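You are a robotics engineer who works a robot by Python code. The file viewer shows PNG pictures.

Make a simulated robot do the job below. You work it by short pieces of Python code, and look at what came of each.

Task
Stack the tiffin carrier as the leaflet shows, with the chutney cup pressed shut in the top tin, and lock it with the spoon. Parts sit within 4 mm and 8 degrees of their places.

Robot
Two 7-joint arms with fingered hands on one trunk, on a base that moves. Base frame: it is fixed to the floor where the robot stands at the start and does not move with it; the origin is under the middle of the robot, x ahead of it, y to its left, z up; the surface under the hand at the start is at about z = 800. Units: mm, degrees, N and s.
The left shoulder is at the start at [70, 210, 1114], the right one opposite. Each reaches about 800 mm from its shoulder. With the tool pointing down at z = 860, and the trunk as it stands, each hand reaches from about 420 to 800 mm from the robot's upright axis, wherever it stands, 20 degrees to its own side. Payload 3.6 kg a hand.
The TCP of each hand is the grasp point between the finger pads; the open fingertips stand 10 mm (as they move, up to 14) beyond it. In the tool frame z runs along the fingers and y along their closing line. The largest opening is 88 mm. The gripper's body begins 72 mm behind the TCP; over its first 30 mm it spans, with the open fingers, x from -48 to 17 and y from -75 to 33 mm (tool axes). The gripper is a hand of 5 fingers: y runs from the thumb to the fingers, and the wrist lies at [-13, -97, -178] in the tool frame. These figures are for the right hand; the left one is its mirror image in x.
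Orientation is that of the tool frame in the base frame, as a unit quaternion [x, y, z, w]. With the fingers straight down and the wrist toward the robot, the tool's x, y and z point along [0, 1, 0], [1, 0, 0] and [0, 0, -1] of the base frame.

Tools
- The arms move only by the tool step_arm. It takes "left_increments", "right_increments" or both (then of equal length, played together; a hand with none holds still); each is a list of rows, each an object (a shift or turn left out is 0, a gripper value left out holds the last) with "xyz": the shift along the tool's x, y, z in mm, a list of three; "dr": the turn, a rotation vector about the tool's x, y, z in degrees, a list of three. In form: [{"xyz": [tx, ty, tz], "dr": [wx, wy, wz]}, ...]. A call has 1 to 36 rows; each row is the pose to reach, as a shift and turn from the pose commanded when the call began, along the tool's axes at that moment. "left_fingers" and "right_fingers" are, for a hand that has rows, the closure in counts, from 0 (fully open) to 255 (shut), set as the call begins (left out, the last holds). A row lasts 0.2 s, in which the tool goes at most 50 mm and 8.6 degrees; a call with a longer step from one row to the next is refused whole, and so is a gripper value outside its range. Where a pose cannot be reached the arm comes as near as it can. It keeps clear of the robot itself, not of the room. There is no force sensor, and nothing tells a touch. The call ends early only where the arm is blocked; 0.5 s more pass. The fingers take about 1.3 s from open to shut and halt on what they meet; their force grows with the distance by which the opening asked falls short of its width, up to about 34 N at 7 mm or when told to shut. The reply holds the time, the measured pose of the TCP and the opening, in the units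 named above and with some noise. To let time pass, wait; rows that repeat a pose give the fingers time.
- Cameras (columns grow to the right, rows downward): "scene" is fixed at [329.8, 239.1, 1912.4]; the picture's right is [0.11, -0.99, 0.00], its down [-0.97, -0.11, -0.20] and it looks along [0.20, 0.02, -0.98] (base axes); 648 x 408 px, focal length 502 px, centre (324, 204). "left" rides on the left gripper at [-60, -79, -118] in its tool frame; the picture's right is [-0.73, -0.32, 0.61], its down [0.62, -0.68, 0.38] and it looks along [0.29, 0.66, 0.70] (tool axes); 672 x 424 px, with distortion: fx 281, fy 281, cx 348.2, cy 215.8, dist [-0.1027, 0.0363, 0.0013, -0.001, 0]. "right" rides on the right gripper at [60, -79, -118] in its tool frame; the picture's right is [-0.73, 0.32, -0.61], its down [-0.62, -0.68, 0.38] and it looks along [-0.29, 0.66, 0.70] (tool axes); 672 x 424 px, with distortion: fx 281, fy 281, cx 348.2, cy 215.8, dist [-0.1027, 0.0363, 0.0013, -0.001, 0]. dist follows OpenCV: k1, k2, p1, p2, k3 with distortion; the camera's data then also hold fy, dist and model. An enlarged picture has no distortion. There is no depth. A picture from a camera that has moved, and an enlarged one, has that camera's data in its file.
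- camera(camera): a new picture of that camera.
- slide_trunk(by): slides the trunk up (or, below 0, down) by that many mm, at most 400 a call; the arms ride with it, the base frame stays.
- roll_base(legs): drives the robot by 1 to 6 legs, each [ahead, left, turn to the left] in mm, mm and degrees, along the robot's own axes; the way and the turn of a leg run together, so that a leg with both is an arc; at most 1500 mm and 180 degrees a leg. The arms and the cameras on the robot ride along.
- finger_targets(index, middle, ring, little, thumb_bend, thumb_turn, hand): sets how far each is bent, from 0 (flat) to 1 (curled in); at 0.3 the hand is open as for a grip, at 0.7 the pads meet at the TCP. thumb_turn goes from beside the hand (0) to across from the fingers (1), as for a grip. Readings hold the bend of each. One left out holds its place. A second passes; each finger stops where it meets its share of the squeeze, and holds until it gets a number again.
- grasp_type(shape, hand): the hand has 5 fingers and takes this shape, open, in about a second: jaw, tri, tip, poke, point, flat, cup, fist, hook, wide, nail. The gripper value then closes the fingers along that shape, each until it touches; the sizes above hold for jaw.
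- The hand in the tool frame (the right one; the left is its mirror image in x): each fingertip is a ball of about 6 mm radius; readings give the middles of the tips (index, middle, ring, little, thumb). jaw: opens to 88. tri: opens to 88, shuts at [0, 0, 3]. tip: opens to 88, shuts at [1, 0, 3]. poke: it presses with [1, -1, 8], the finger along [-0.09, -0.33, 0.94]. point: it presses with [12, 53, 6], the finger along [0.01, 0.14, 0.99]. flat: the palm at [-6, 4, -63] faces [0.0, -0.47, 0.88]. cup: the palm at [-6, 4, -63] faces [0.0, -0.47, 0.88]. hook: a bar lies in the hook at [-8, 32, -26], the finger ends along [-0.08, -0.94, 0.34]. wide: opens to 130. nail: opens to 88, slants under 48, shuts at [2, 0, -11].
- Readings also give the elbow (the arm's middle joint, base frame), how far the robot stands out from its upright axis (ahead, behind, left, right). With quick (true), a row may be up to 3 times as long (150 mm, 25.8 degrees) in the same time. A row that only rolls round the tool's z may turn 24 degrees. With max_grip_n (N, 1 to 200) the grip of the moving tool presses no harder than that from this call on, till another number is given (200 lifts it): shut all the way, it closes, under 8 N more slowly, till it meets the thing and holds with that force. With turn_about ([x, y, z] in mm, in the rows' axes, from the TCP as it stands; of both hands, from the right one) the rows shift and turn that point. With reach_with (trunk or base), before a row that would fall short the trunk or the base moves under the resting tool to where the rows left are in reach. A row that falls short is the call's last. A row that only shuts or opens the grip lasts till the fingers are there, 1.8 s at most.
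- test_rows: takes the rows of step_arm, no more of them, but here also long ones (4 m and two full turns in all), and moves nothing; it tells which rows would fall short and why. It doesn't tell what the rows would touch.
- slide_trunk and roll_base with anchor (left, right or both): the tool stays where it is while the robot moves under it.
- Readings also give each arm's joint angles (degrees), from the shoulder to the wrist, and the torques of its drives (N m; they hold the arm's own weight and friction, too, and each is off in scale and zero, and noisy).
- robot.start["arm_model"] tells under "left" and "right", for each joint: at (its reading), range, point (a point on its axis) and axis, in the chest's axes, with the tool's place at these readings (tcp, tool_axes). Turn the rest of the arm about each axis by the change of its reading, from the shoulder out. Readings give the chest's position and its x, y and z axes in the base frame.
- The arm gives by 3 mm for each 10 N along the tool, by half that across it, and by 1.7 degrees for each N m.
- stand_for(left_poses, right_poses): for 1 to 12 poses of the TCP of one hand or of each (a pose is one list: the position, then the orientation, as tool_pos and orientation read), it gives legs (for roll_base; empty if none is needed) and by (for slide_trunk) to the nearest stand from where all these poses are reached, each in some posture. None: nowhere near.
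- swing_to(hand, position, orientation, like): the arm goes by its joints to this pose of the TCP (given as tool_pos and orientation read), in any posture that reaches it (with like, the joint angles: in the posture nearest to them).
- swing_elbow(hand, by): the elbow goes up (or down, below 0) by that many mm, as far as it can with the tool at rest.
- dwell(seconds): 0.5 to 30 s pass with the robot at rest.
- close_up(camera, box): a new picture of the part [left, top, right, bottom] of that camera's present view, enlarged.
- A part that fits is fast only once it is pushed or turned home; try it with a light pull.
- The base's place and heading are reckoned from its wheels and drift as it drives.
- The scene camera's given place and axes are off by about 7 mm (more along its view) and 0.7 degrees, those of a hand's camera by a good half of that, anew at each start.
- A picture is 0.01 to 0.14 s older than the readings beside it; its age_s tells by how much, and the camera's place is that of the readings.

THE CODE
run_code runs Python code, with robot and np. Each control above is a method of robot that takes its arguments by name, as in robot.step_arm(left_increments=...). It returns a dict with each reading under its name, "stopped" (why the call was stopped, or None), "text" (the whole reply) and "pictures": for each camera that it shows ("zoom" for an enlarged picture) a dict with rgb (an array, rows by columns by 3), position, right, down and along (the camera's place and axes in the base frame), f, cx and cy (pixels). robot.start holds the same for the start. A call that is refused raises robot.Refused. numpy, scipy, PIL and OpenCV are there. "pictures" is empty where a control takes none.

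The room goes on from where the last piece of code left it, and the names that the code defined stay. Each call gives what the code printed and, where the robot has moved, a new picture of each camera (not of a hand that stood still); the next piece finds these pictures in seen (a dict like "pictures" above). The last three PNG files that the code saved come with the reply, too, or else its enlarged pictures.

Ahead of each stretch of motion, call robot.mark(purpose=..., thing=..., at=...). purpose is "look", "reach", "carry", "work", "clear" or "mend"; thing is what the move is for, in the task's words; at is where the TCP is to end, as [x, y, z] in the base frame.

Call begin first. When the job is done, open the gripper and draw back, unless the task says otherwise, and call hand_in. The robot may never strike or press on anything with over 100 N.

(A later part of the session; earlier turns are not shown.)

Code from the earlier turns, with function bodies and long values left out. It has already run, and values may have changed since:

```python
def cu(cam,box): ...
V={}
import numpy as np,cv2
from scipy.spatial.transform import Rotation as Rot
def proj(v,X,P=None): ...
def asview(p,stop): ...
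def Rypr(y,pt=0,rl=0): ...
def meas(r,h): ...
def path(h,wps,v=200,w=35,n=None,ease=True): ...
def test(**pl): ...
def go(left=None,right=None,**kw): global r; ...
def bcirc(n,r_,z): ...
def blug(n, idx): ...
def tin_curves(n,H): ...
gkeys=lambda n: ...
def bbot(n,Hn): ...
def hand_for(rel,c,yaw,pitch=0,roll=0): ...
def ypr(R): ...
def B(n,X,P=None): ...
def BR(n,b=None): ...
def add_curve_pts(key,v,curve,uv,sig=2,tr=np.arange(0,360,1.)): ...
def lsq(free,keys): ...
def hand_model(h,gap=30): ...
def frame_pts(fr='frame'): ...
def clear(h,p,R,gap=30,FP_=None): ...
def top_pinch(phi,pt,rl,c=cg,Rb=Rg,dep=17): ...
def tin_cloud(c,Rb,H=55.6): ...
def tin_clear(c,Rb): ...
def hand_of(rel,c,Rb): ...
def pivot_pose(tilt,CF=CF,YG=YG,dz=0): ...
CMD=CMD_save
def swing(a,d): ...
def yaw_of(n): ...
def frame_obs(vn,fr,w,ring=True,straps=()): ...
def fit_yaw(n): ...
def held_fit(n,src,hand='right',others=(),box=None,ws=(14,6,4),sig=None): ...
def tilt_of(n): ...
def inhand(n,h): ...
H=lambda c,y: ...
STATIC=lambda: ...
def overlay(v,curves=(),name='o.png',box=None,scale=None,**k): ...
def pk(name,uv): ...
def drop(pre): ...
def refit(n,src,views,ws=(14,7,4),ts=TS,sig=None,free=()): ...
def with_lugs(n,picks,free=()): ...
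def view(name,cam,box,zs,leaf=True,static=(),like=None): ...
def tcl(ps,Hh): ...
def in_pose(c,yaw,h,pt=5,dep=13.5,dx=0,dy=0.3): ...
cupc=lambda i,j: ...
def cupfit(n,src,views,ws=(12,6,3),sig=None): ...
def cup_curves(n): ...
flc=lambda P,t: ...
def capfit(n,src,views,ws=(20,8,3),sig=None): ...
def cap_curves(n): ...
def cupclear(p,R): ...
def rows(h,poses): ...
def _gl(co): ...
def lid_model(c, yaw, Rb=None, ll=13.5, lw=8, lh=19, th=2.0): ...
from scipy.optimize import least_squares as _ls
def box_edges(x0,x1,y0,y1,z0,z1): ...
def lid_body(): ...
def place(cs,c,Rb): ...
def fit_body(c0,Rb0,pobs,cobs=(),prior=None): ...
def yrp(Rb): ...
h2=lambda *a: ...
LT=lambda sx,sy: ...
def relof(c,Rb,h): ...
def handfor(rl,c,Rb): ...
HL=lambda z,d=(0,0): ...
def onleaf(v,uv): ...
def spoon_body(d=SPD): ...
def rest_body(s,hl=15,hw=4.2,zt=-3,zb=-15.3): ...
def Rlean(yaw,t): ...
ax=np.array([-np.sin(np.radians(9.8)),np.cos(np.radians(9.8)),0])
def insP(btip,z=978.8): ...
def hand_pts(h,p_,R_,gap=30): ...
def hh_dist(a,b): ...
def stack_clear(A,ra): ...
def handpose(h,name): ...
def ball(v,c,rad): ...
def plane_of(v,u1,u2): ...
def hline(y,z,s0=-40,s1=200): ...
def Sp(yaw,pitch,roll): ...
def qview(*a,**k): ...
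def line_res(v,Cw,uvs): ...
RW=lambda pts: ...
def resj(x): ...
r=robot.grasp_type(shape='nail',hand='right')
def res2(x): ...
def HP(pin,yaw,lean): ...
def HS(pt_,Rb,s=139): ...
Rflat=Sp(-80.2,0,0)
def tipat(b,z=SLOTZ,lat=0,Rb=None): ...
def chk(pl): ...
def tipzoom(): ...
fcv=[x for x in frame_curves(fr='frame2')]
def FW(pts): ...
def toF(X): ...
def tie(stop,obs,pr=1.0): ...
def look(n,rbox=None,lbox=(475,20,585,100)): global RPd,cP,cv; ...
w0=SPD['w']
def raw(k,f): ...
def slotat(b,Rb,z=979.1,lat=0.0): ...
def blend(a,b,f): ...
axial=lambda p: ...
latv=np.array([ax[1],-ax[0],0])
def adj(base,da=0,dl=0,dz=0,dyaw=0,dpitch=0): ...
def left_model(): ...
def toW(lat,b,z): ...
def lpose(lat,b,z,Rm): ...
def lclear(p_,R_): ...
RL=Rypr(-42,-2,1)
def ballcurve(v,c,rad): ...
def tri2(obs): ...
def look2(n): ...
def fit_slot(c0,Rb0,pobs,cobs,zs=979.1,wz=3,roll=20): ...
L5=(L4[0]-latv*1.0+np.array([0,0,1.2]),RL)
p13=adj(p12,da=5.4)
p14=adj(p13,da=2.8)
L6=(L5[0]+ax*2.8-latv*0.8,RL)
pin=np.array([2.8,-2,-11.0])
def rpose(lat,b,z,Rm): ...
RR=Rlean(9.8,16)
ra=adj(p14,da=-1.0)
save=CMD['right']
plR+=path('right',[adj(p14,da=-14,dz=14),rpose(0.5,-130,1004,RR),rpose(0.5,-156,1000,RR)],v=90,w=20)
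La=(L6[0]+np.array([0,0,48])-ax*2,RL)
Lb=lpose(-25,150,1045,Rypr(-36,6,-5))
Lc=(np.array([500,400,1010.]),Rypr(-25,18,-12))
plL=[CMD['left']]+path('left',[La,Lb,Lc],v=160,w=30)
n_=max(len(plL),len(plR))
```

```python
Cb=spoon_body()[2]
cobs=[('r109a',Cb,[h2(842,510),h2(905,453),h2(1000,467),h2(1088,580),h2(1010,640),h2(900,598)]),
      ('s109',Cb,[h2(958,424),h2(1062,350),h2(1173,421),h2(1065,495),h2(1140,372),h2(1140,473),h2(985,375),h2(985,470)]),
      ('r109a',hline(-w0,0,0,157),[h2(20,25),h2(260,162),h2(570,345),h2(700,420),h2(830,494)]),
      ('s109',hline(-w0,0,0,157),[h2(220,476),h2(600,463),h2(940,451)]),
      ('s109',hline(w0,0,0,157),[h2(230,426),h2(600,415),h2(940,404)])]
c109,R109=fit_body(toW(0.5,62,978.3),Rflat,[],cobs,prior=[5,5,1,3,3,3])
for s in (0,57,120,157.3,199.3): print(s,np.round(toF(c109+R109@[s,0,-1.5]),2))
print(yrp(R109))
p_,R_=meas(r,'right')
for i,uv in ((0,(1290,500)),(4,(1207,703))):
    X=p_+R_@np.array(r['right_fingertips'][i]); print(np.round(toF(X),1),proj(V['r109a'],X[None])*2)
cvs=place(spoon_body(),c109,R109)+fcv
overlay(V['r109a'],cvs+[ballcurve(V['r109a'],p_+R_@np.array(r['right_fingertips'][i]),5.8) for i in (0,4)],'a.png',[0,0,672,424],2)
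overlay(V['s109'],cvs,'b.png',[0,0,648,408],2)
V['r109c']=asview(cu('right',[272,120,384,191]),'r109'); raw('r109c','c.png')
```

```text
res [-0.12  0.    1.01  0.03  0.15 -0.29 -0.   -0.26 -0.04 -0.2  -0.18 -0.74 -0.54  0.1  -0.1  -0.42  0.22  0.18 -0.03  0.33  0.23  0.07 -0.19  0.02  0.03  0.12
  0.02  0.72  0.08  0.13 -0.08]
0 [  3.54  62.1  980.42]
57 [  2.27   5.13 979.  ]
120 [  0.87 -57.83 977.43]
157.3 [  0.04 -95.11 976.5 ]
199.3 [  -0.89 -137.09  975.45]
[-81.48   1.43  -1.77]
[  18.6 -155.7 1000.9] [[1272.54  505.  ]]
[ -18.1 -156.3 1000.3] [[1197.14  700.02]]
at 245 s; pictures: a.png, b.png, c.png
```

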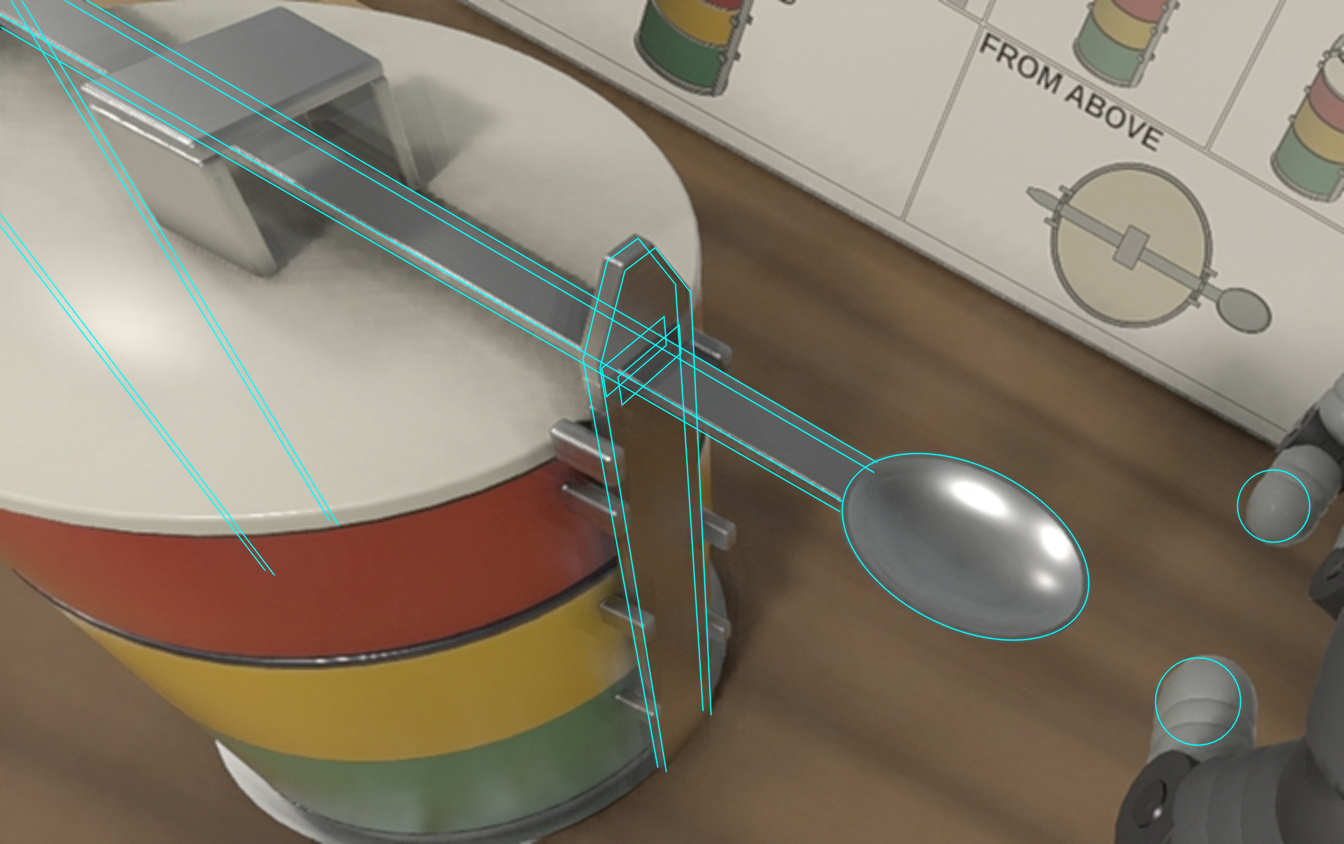

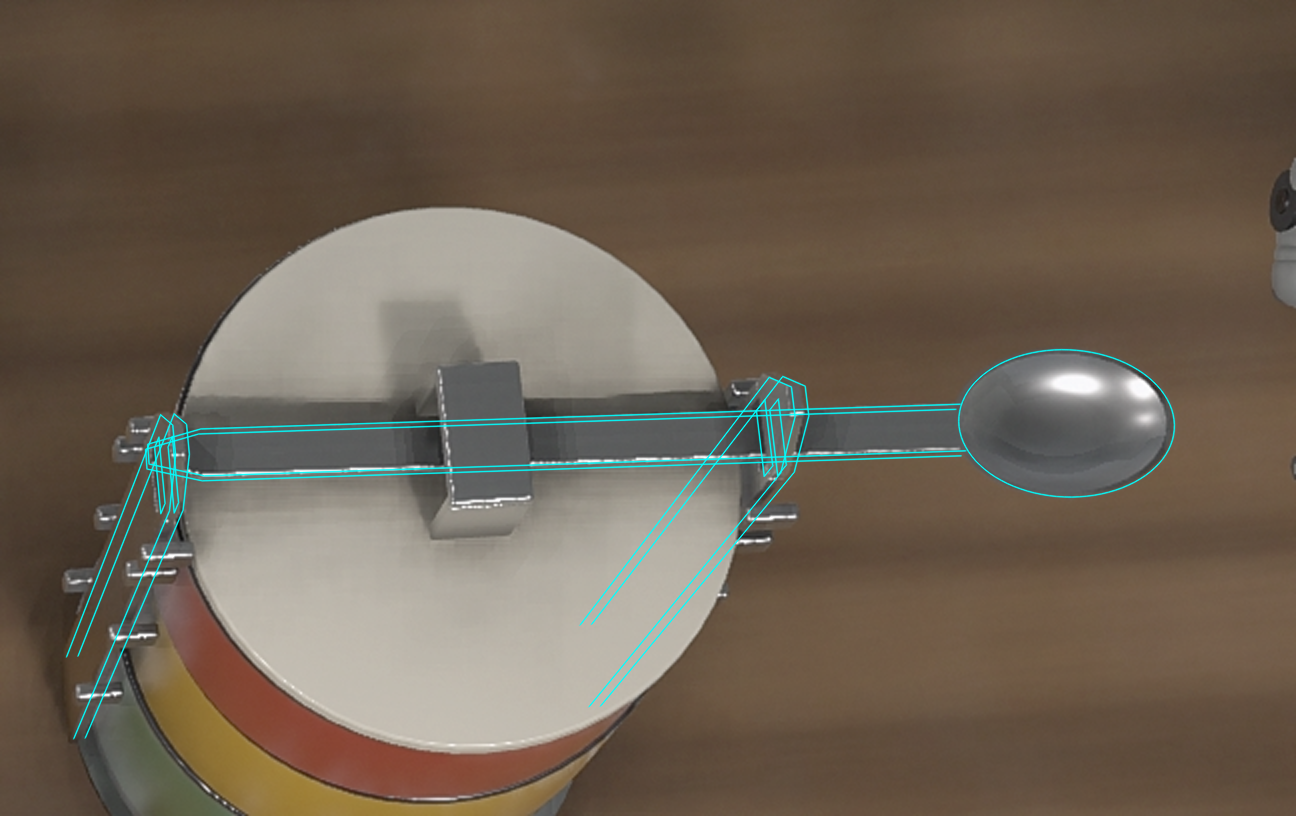

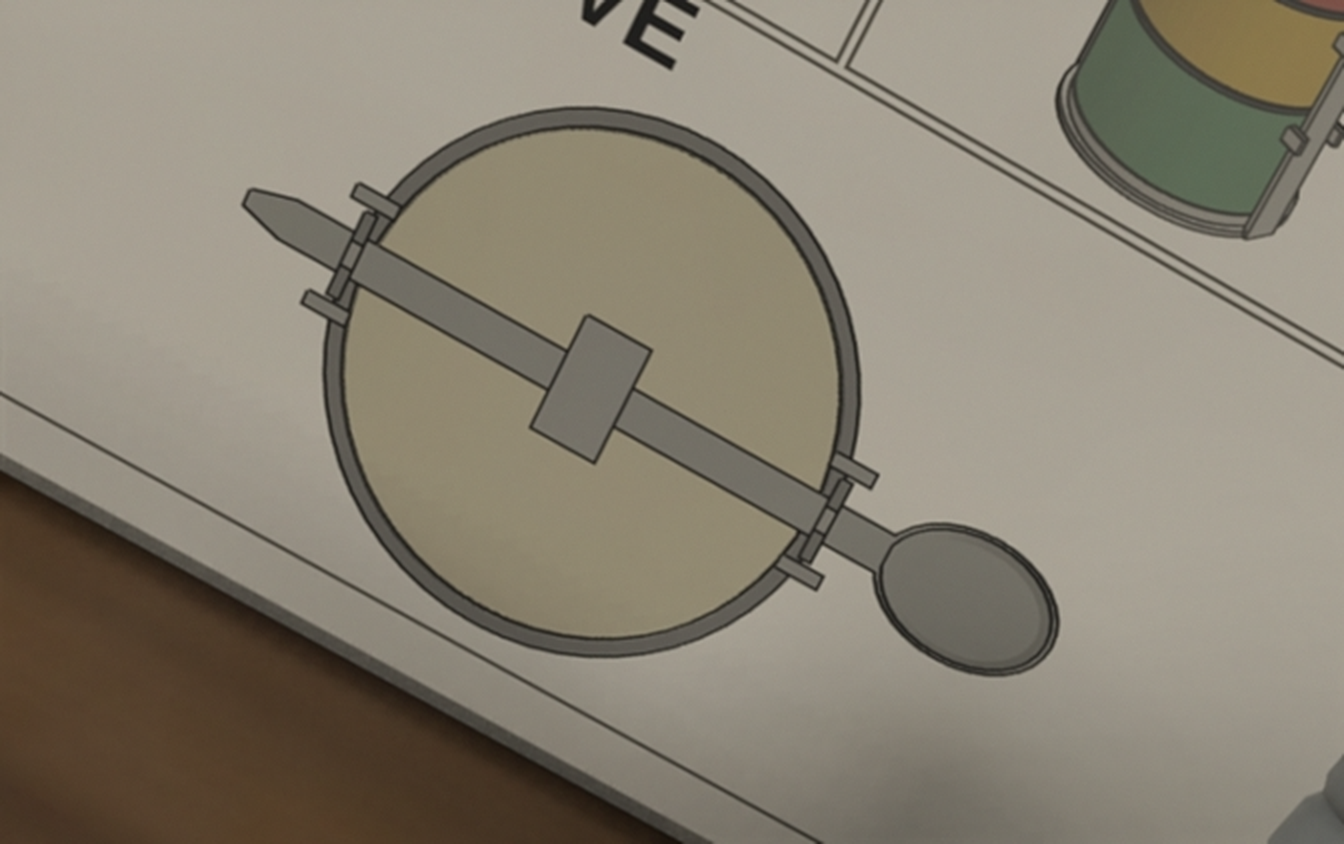

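```python
pin=np.array([2.0,-0.5,-11.0])
Pa=rpose(-0.3,-153,977.2,RR); Pb=rpose(0.2,-118.3,977.6,RR)
pl1=path('right',[Pa],v=45); 
save=CMD['right']; CMD['right']=Pa; pl2=path('right',[Pb],v=28); CMD['right']=save
plR=pl1[:-1]+[rpose(-0.3,-152.5,977.4,RR)]+pl2
print([np.round(toF(p_+R_@pin),1).tolist() for p_,R_ in plR])
robot.mark(purpose='work',thing='spoon',at=[float(x) for x in Pb[0]])
go(right=plR,right_fingers=255,max_grip_n=10)
qview('r110','right',[20,20,672,340],2.6,like='r91')
V['r110a']=asview(cu('right',[40,90,400,317]),'r110')
V['s110']=asview(cu('scene',[360,120,488,200]),'s0')
cvs=place(spoon_body(),toW(0,84.6,978.3),Rflat)+fcv
overlay(V['r110a'],cvs,'a.png',[0,0,672,424],2); overlay(V['s110'],cvs,'b.png',[0,0,648,408],2)
```

```text
[[1.7, -156.2, 996.6], [1.1, -155.3, 990.9], [0.5, -154.3, 985.2], [-0.1, -153.4, 979.5], [-0.3, -152.5, 977.4], [-0.3, -150.1, 977.2], [-0.2, -145.4, 977.3], [-0.1, -140.1, 977.3], [-0.0, -134.9, 977.4], [0.0, -129.6, 977.5], [0.1, -124.3, 977.5], [0.2, -120.4, 977.6], [0.2, -118.3, 977.6]]
t 248.4 stopped None
right [649.6, -17.7, 967.1] ypr [ 9.72 -0.22 15.98] gap 0.3 q [77.8, 65.8, -87.4, 109.5, 61.6, -47.9, 58.4] 
   tq [8.62, 2.72, 5.23, -0.39, -0.24, 0.56, 0.17] tips [[4.1, 1.8, -11.1], [-7.5, -2.0, -49.3], [-21.1, -3.8, -53.4], [-31.2, -5.8, -58.9], [2.1, -6.5, -12.2]] bend [0.77, 1.0, 1.0, 1.0, 0.54, 1.0]
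robot [68.0, 121.8, 9.6] chest [73.0, 122.5, 1202.8]
   err right [-0.47 -0.09  0.63] [ 0.01 -0.22 -0.08]
leaf r110 90
leaf r110 96
r110 [-0.44  1.    0.12  0.09  0.    0.08]
leaf_r110 n192 0.06
at 248 s; pictures: scene, right, a.png, b.png
```

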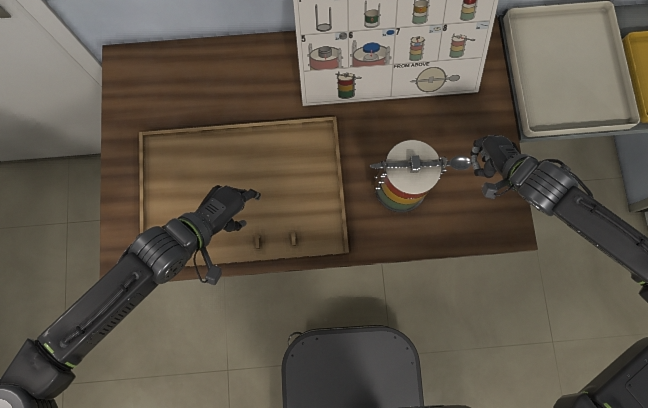

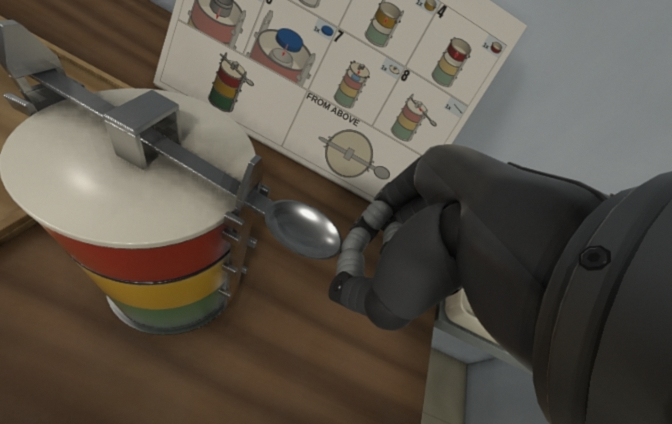

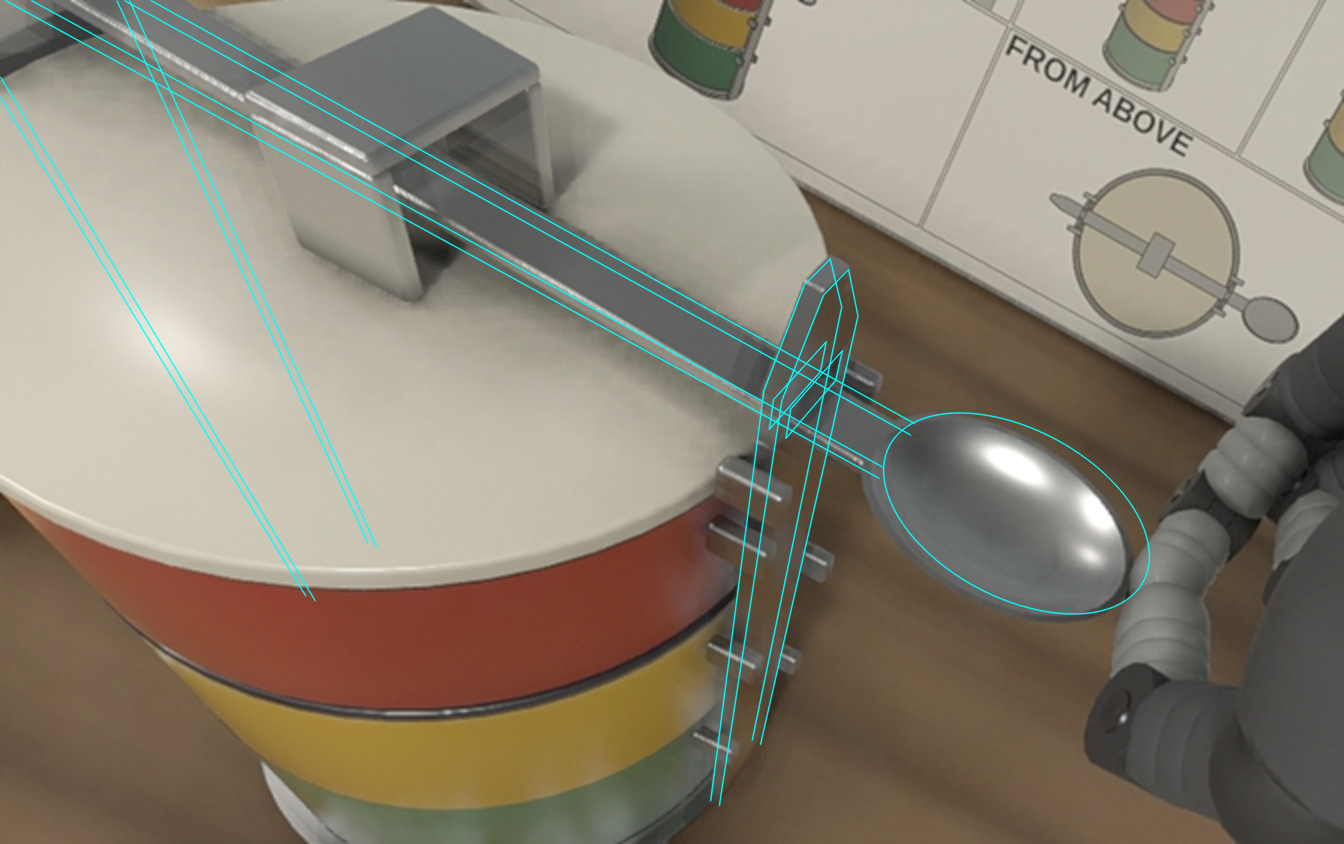

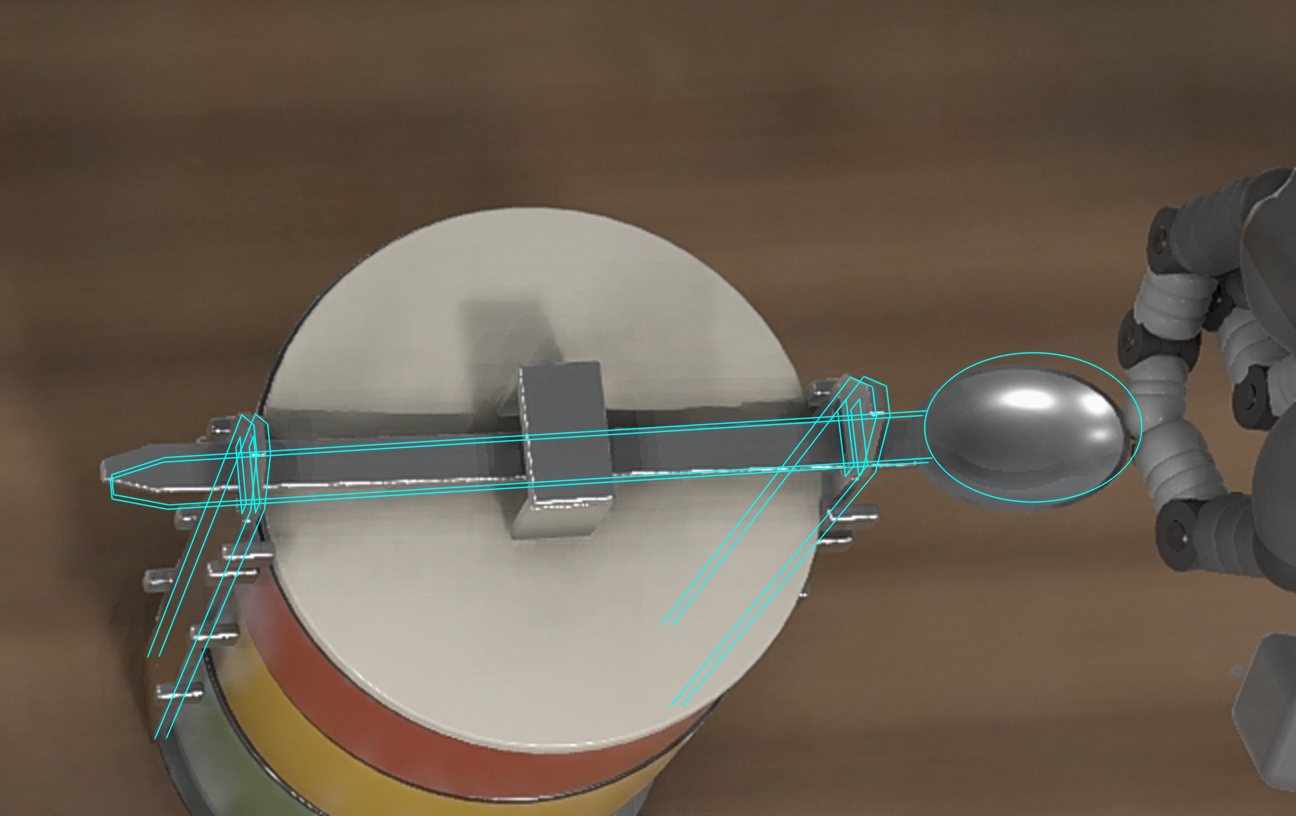

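```python
qview('l110','left',[200,20,660,300],2.6,like='l91')
V['l110a']=asview(cu('left',[430,25,540,95]),'l110')
V['s110a']=asview(cu('scene',[364,140,424,178]),'s0')
V['s110b']=asview(cu('scene',[424,140,484,178]),'s0')
raw('l110a','a.png'); raw('s110a','b.png'); raw('s110b','c.png')
```

```text
leaf l110 102
leaf l110 105
l110 [-0.2   0.3  -0.55  0.03  0.12  0.01]
leaf_l110 n210 0.07
at 248 s; pictures: a.png, b.png, c.png
```

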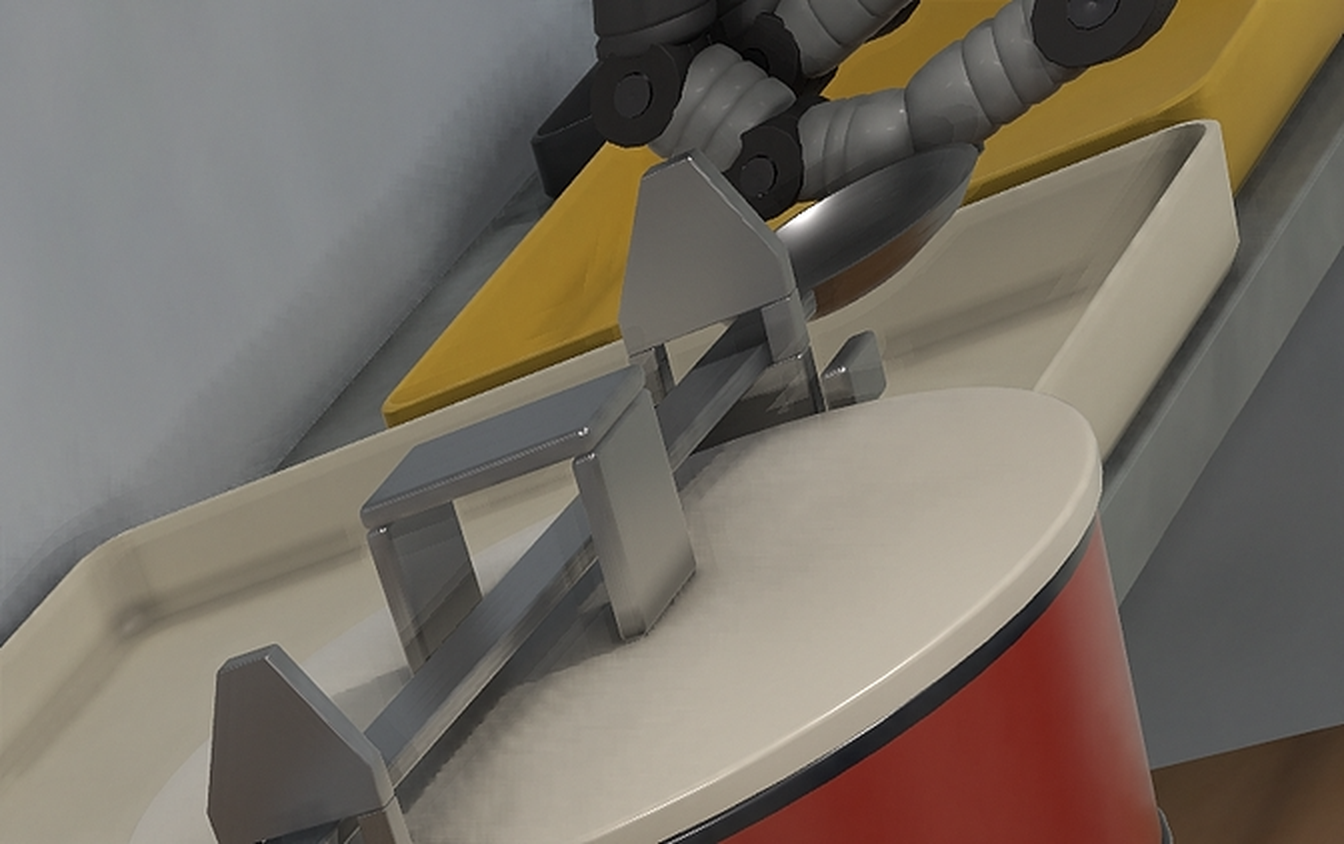

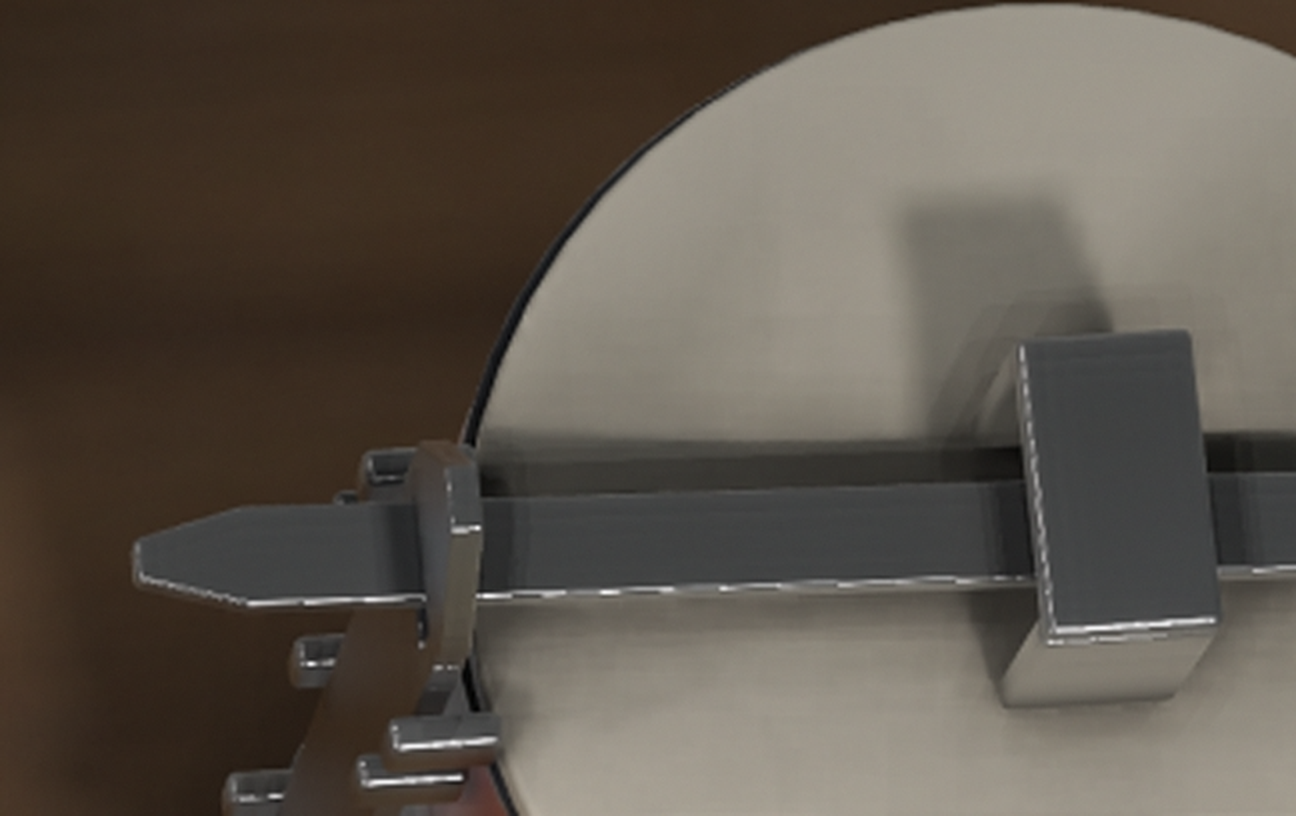

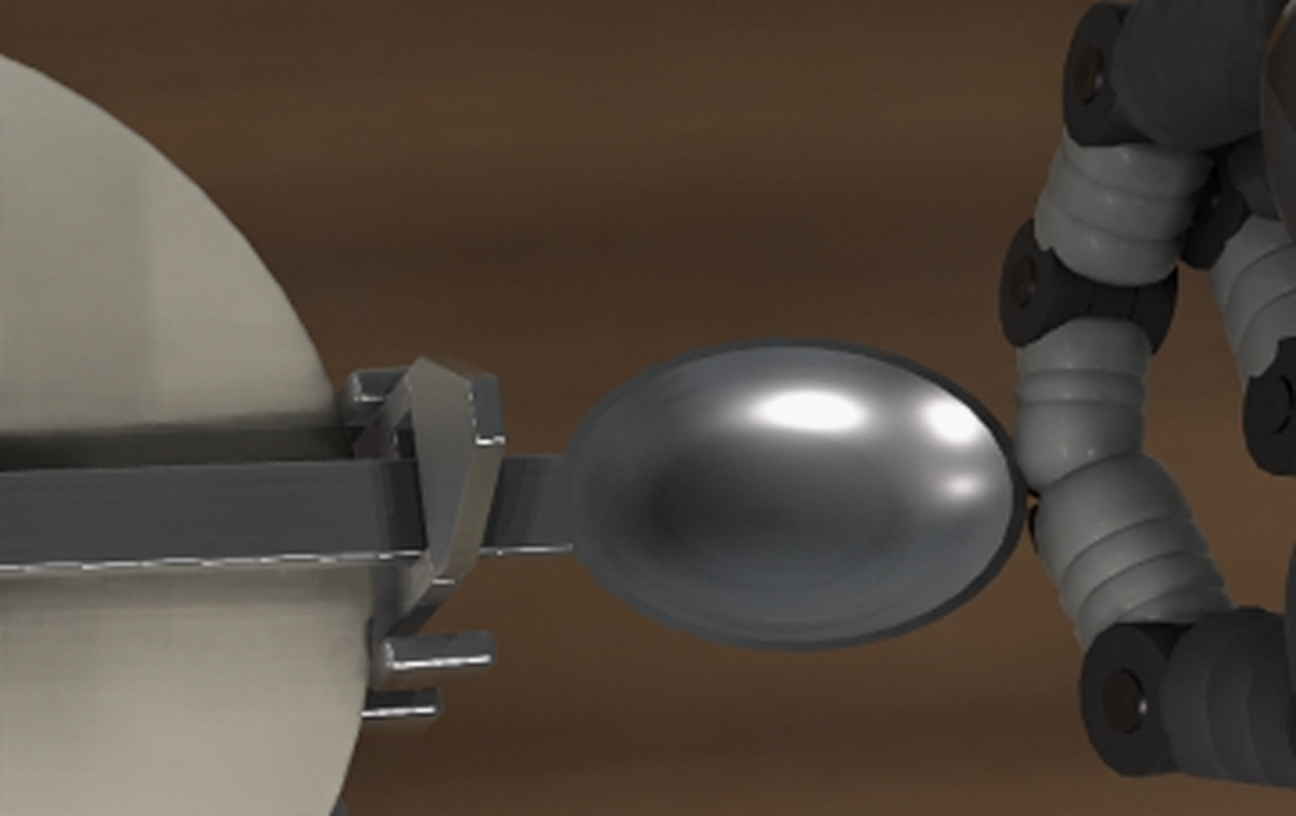

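```python
V['l110b']=asview(cu('left',[425,60,500,107]),'l110')
raw('l110b','a.png')
# frame: strap-top near corners in the scene views
for v,uv in (('s110a',(466,529)),('s110b',(490,440))):
    Vv=V[v]; u=h2(*uv); d=np.array(Vv['along'])+np.array(Vv['right'])*(u[0]-Vv['cx'])/Vv['f']+np.array(Vv['down'])*(u[1]-Vv['cy'])/Vv['f']
    X=Vv['position']+d*(1001.7-Vv['position'][2])/d[2]; print('strap top',np.round(toF(X),2))
def onz(v,uv,z):
    Vv=V[v]; u=h2(*uv); d=np.array(Vv['along'])+np.array(Vv['right'])*(u[0]-Vv['cx'])/Vv['f']+np.array(Vv['down'])*(u[1]-Vv['cy'])/Vv['f']
    return np.round(toF(Vv['position']+d*(z-Vv['position'][2])/d[2]),2)
for z in (978.3,982.0): print(z,'tip',onz('s110a',(132,563),z),'shoulders',onz('s110a',(243,506),z),onz('s110a',(246,607),z))
print('handle at right strap',onz('s110b',(300,459),978.3),onz('s110b',(300,562),978.3))
print('bowl',onz('s110b',(559,495),978.9),onz('s110b',(1028,492),978.9),onz('s110b',(793,338),978.9),onz('s110b',(793,651),978.9))
print('lugs L',onz('s110a',(392,738),972),'R',onz('s110b',(492,655),972))
# leaflet plan: 1-D projective map along the spoon
pts=np.array([(247,196),(352,255),(591,389),(826,520),(884,553),(1053,646)],float)
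d=pts[-1]-pts[0]; d/=np.linalg.norm(d); u=(pts-pts[2])@d
A=np.array([[u[1],-58.5*u[1]],[u[3],58.5*u[3]]]); k=np.linalg.solve(A,[58.5,-58.5])
print('leaflet',np.round(k[0]*u/(1+k[1]*u),2))
```

```text
strap top [ -16.94   59.59 1001.7 ]
strap top [ -15.54  -56.1  1001.7 ]
978.3 tip [-11.83  86.45 978.3 ] shoulders [ -7.11  76.08 978.3 ] [-16.51  76.55 978.3 ]
982.0 tip [-12.86  86.86 982.  ] shoulders [ -8.16  76.53 982.  ] [-17.51  77.   982.  ]
handle at right strap [ -9.75 -45.17 978.3 ] [-19.32 -44.18 978.3 ]
bowl [-14.62 -67.91 978.9 ] [ -16.78 -110.04  978.9 ] [ -1.21 -90.56 978.9 ] [-30.28 -87.28 978.9 ]
lugs L [-27.75  63.6  972.  ] R [-27.29 -62.16 972.  ]
leaflet [  83.88   58.5    -0.    -58.5   -73.17 -115.97]
at 248 s; pictures: a.png
```

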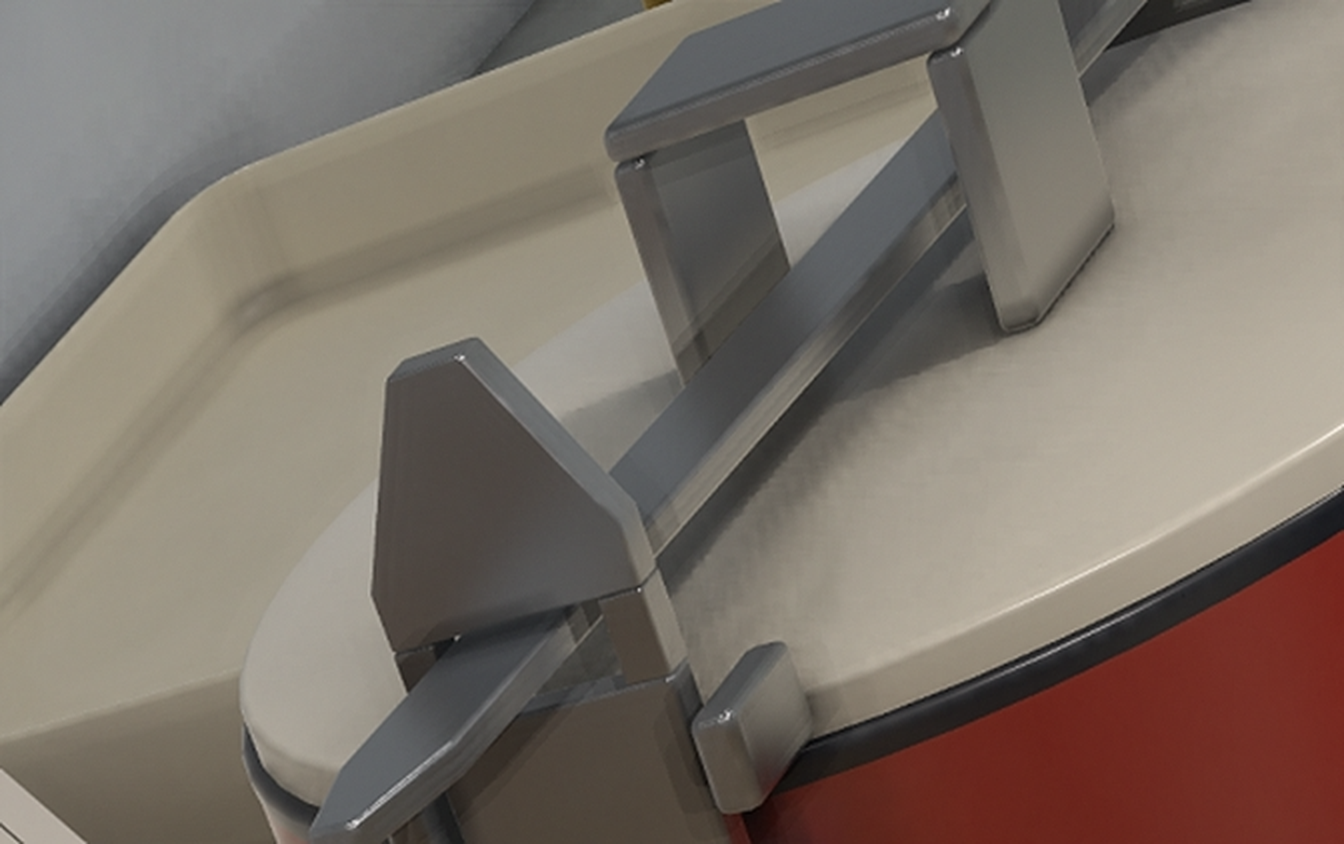

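```python
def onz(v,uv,z):
    s=_ls(lambda x: proj(V[v],toW(x[0],x[1],z)[None])[0]-h2(*uv),np.zeros(2)); return np.round(s.x,2)
print('strap tops',onz('s110a',(466,529),1001.7),onz('s110b',(490,440),1001.7))
for z in (978.3,982.0): print(z,'tip',onz('s110a',(132,563),z),'shoulders',onz('s110a',(243,506),z),onz('s110a',(246,607),z))
print('handle at right strap',onz('s110b',(300,459),978.3),onz('s110b',(300,562),978.3))
for z in (978.9,977): print('bowl',onz('s110b',(559,495),z),onz('s110b',(1028,492),z),onz('s110b',(793,338),z),onz('s110b',(793,651),z))
print('lugs L',onz('s110a',(392,738),972),'R',onz('s110b',(492,655),972))
```

```text
strap tops [-2.94 59.23] [ -2.16 -57.93]
978.3 tip [ 2.64 86.42] shoulders [ 7.38 75.89] [-2.16 76.43]
982.0 tip [ 1.56 86.84] shoulders [ 6.28 76.35] [-3.22 76.89]
handle at right strap [  4.02 -46.84] [ -5.7  -45.75]
bowl [ -1.06 -69.82] [  -3.49 -112.44] [ 12.44 -92.88] [-17.08 -89.28]
bowl [ -0.51 -70.35] [  -2.95 -113.06] [ 13.01 -93.46] [-16.56 -89.85]
lugs L [-13.59  63.42] R [-13.83 -63.86]
at 248 s; pictures: none, as the robot has not moved
```

```python
RR2=Rlean(9.8,12)
Pc=rpose(-0.9,-90.7,978.4,RR2)
hold=rpose(-0.2,-118.8,977.8,RR)
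save=CMD['right']; CMD['right']=hold; plR=[hold]+path('right',[Pc],v=40,w=10); CMD['right']=save
print([np.round(toF(p_+R_@pin),1).tolist() for p_,R_ in plR])
robot.mark(purpose='reach',thing='spoon',at=[float(x) for x in Pc[0]])
go(right=plR,right_fingers=130)
def look3(n):
    qview('r%d'%n,'right',[20,20,672,340],2.6,like='r91')
    V['r%da'%n]=asview(cu('right',[230,165,450,304]),'r%d'%n)
    V['s%d'%n]=asview(cu('scene',[360,120,488,200]),'s0')
    V['l%da'%n]=asview(cu('left',[410,20,550,108]),'l110')
    cvs=place(spoon_body(),toW(0.4,84.55,978.3),Rflat)
    overlay(V['r%da'%n],cvs,'a.png',[0,0,672,424],2); overlay(V['s%d'%n],cvs,'b.png',[0,0,648,408],2); raw('l%da'%n,'c.png')
look3(111)
```

```text
[[-0.2, -118.8, 977.8], [-0.3, -114.9, 977.9], [-0.5, -107.8, 978.0], [-0.7, -100.7, 978.2], [-0.8, -93.5, 978.3], [-0.9, -90.7, 978.4]]
t 250.7 stopped None
right [643.7, 8.5, 968.6] ypr [ 9.56  0.12 12.23] gap 44.1 q [78.5, 61.2, -87.3, 111.4, 56.2, -54.7, 63.9] 
   tq [9.18, 1.52, 5.6, -0.05, -0.49, 0.29, 0.2] tips [[0.6, 27.8, -11.0], [-6.7, -2.4, -40.1], [-21.1, -6.3, -45.6], [-30.7, -6.6, -51.5], [0.9, -27.8, -12.0]] bend [0.58, 0.93, 0.95, 0.96, 0.38, 1.0]
robot [68.0, 121.8, 9.6] chest [73.1, 122.8, 1202.8]
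   err right [-0.72 -0.13  1.38] [ 0.21  0.16 -0.24]
leaf r111 90
leaf r111 92
r111 [ 0.26  0.69  0.24  0.07 -0.04  0.06]
leaf_r111 n184 0.04
at 251 s; pictures: scene, right, a.png, b.png, c.png
```

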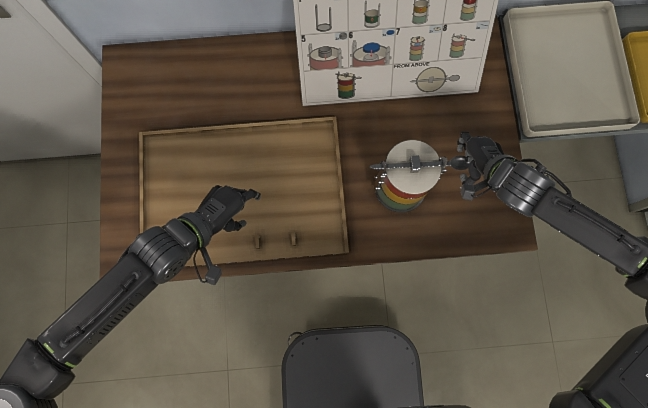

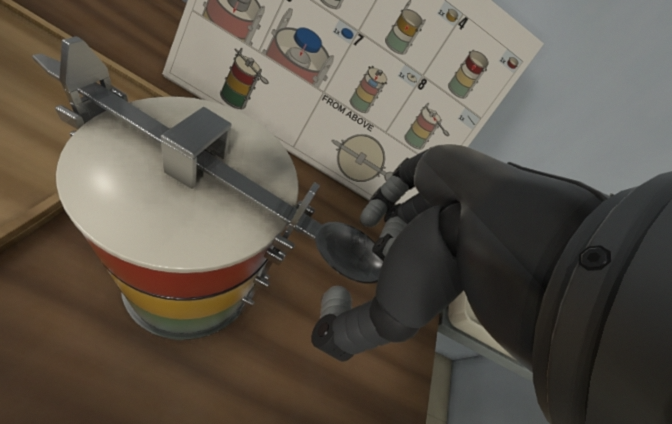

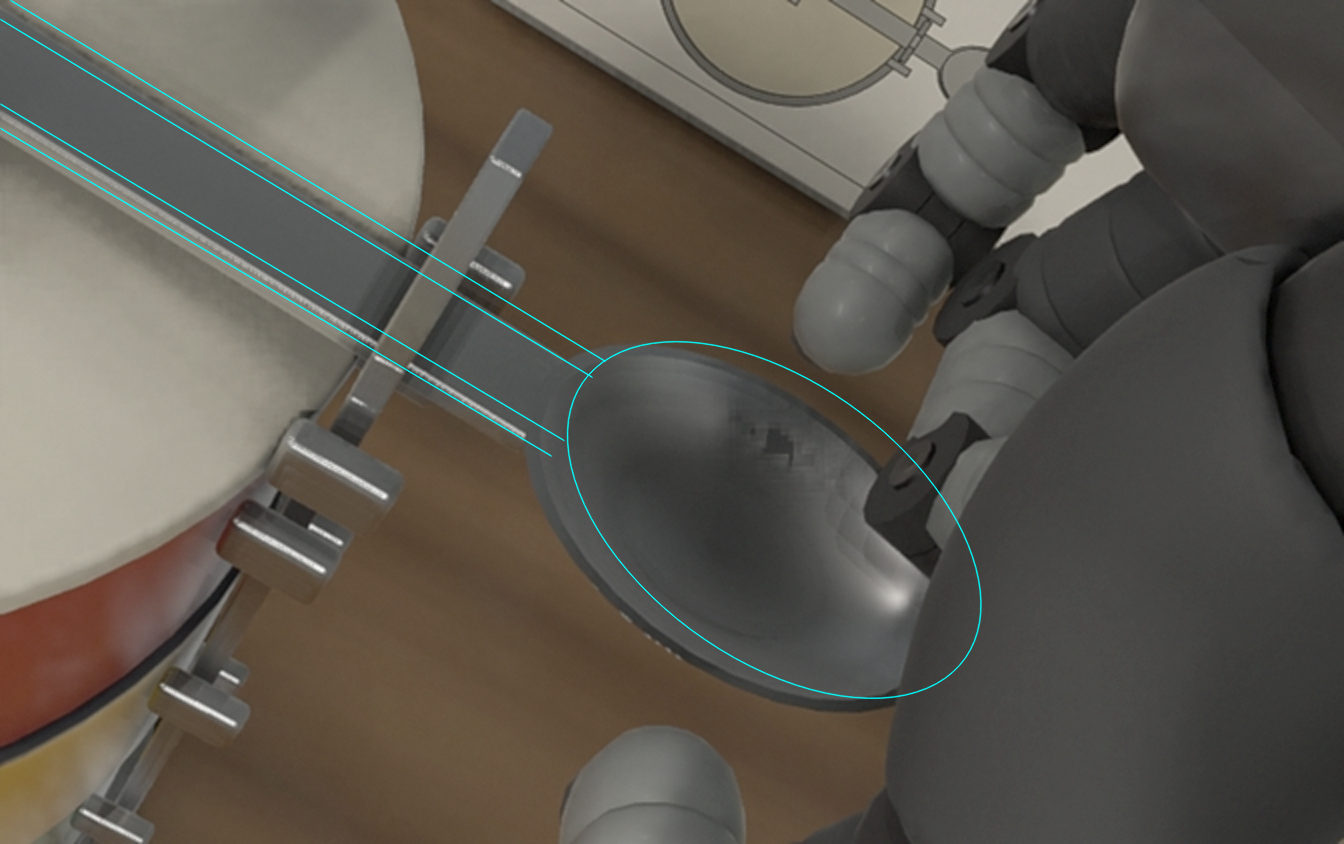

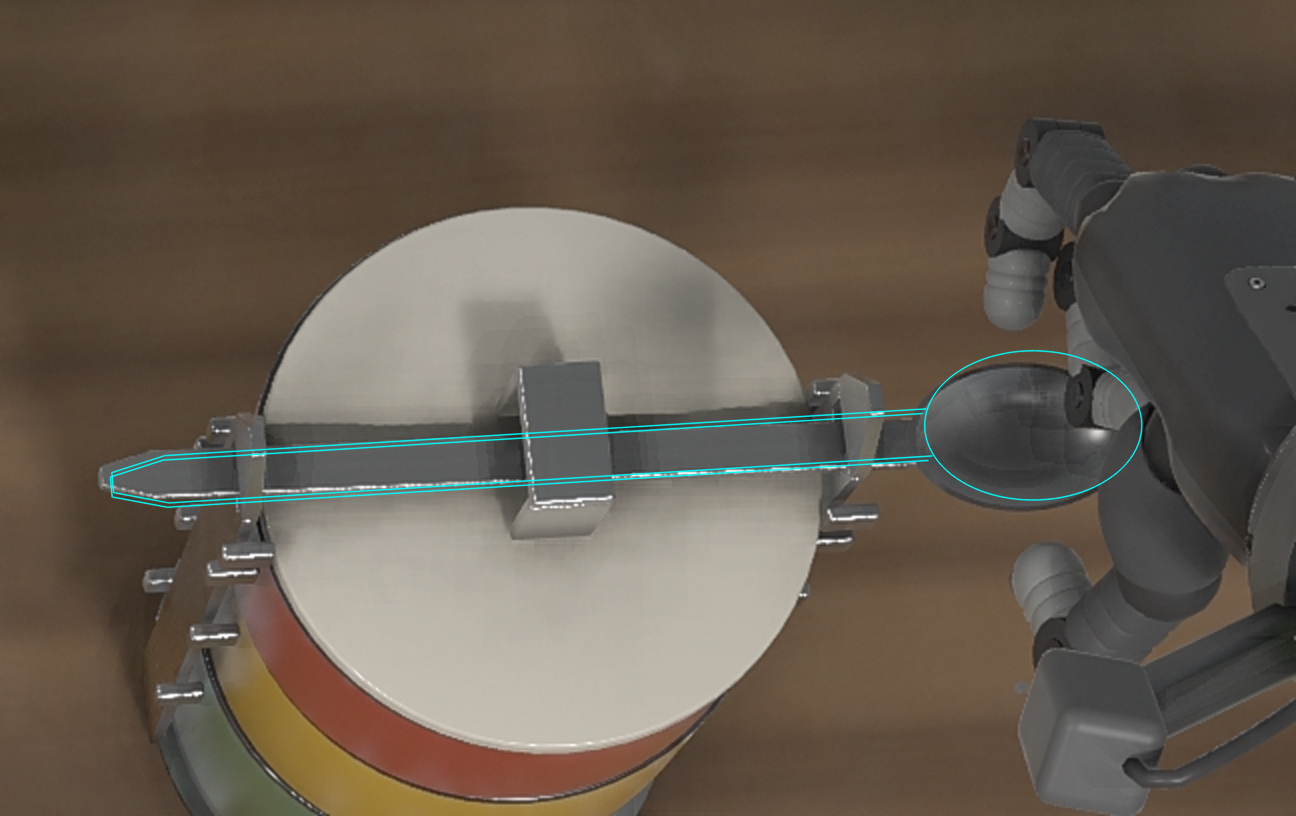

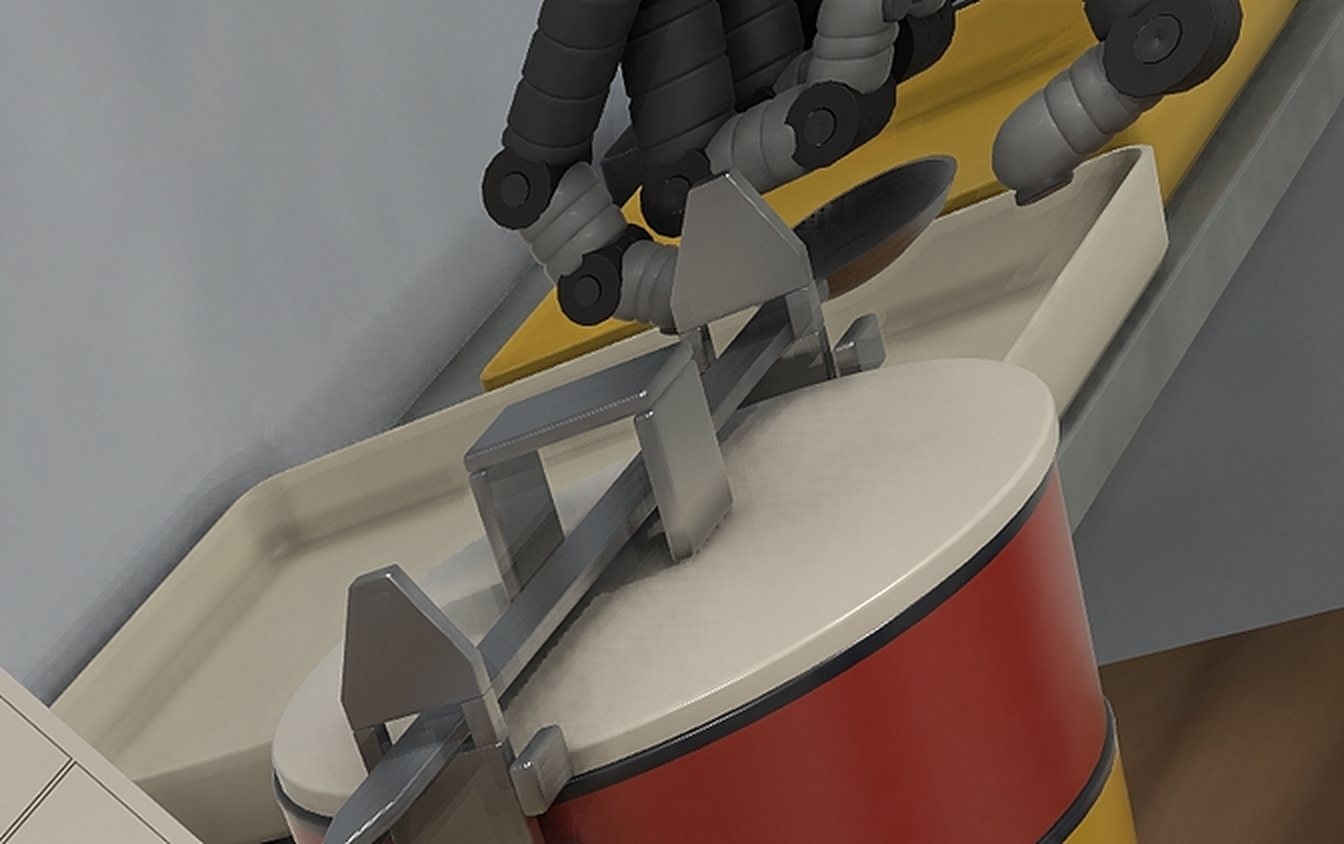

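```python
def tri3(obs):
    s=_ls(lambda X: np.concatenate([(proj(V[v],X[None])[0]-h2(*uv))*np.linalg.norm(X-V[v]['position'])/V[v]['f'] for v,uv in obs]),toW(0,-90,980))
    return np.round(toF(s.x),2),np.round(s.fun,2)
print('thumb',tri3([('r111a',(655,812)),('s111',(1045,575)),('l111a',(1030,152))]))
print('index',tri3([('r111a',(852,318)),('s111',(1014,302))]))
cobs=[('r111a',Cb,[h2(527,440),h2(630,346),h2(800,402),h2(620,615),h2(780,705),h2(860,711)]),
      ('s111',Cb,[h2(913,437),h2(1020,364),h2(1020,510),h2(945,385),h2(945,486),h2(1090,493)]),
      ('l111a',Cb,[h2(900,164),h2(850,190),h2(956,165)])]
pobs=[('s111',[0,0,0],h2(98,477))]
c111,R111=fit_body(toW(1.5,86.5,978.3),Sp(-81.2,0,0),pobs,cobs,prior=[5,5,1,1,1,3])
for s in (0,28,86,145,178.3,199.3): print(s,np.round(toF(c111+R111@[s,0,0]),2))
```

```text
thumb (array([-28.93, -92.84, 978.28]), array([-0.12, -0.7 ,  0.06, -0.68,  0.86,  0.09]))
index (array([ 25.4 , -93.47, 978.35]), array([-0.07, -0.02,  0.07, -0.01]))
res [ 0.15 -0.01  0.32  0.13 -0.11  0.34  0.32  0.23 -0.16 -0.13 -0.38 -0.2  -0.68 -0.45  0.22 -0.12 -0.17  0.    0.02 -0.09 -0.03  0.14 -0.01]
0 [  1.62  86.91 977.83]
28 [  1.05  58.91 977.84]
86 [ -0.13   0.93 977.87]
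145 [ -1.33 -58.06 977.9 ]
178.3 [ -2.01 -91.35 977.92]
199.3 [  -2.43 -112.35  977.93]
at 251 s; pictures: none, as the robot has not moved
```

```python
Pd=(Pc[0]+ax*0.0,RR2)
robot.mark(purpose='work',thing='spoon',at=[float(x) for x in (Pc[0]-ax*2.6+latv*2.6)])
go(right=[Pd],right_fingers=255,max_grip_n=3)
look3(112)
```

```text
t 252.6 stopped None
right [643.3, 8.6, 968.9] ypr [ 9.63  0.11 12.22] gap 25.6 q [78.5, 61.2, -87.3, 111.5, 56.3, -54.8, 64.0] 
   tq [8.83, 1.97, 5.17, -0.47, -0.33, 0.39, 0.16] tips [[1.8, 18.5, -11.0], [-7.1, -3.0, -44.3], [-21.2, -5.1, -50.0], [-31.2, -7.0, -55.7], [1.4, -20.3, -11.1]] bend [0.7, 0.96, 0.98, 0.99, 0.5, 1.0]
robot [68.0, 121.8, 9.6] chest [73.0, 122.7, 1202.9]
   err right [-1.12 -0.03  1.68] [ 0.2   0.15 -0.17]
leaf r112 92
leaf r112 93
r112 [ 0.26  0.67  0.3   0.07 -0.05  0.06]
leaf_r112 n186 0.04
at 253 s; pictures: scene, right, a.png, b.png, c.png
```

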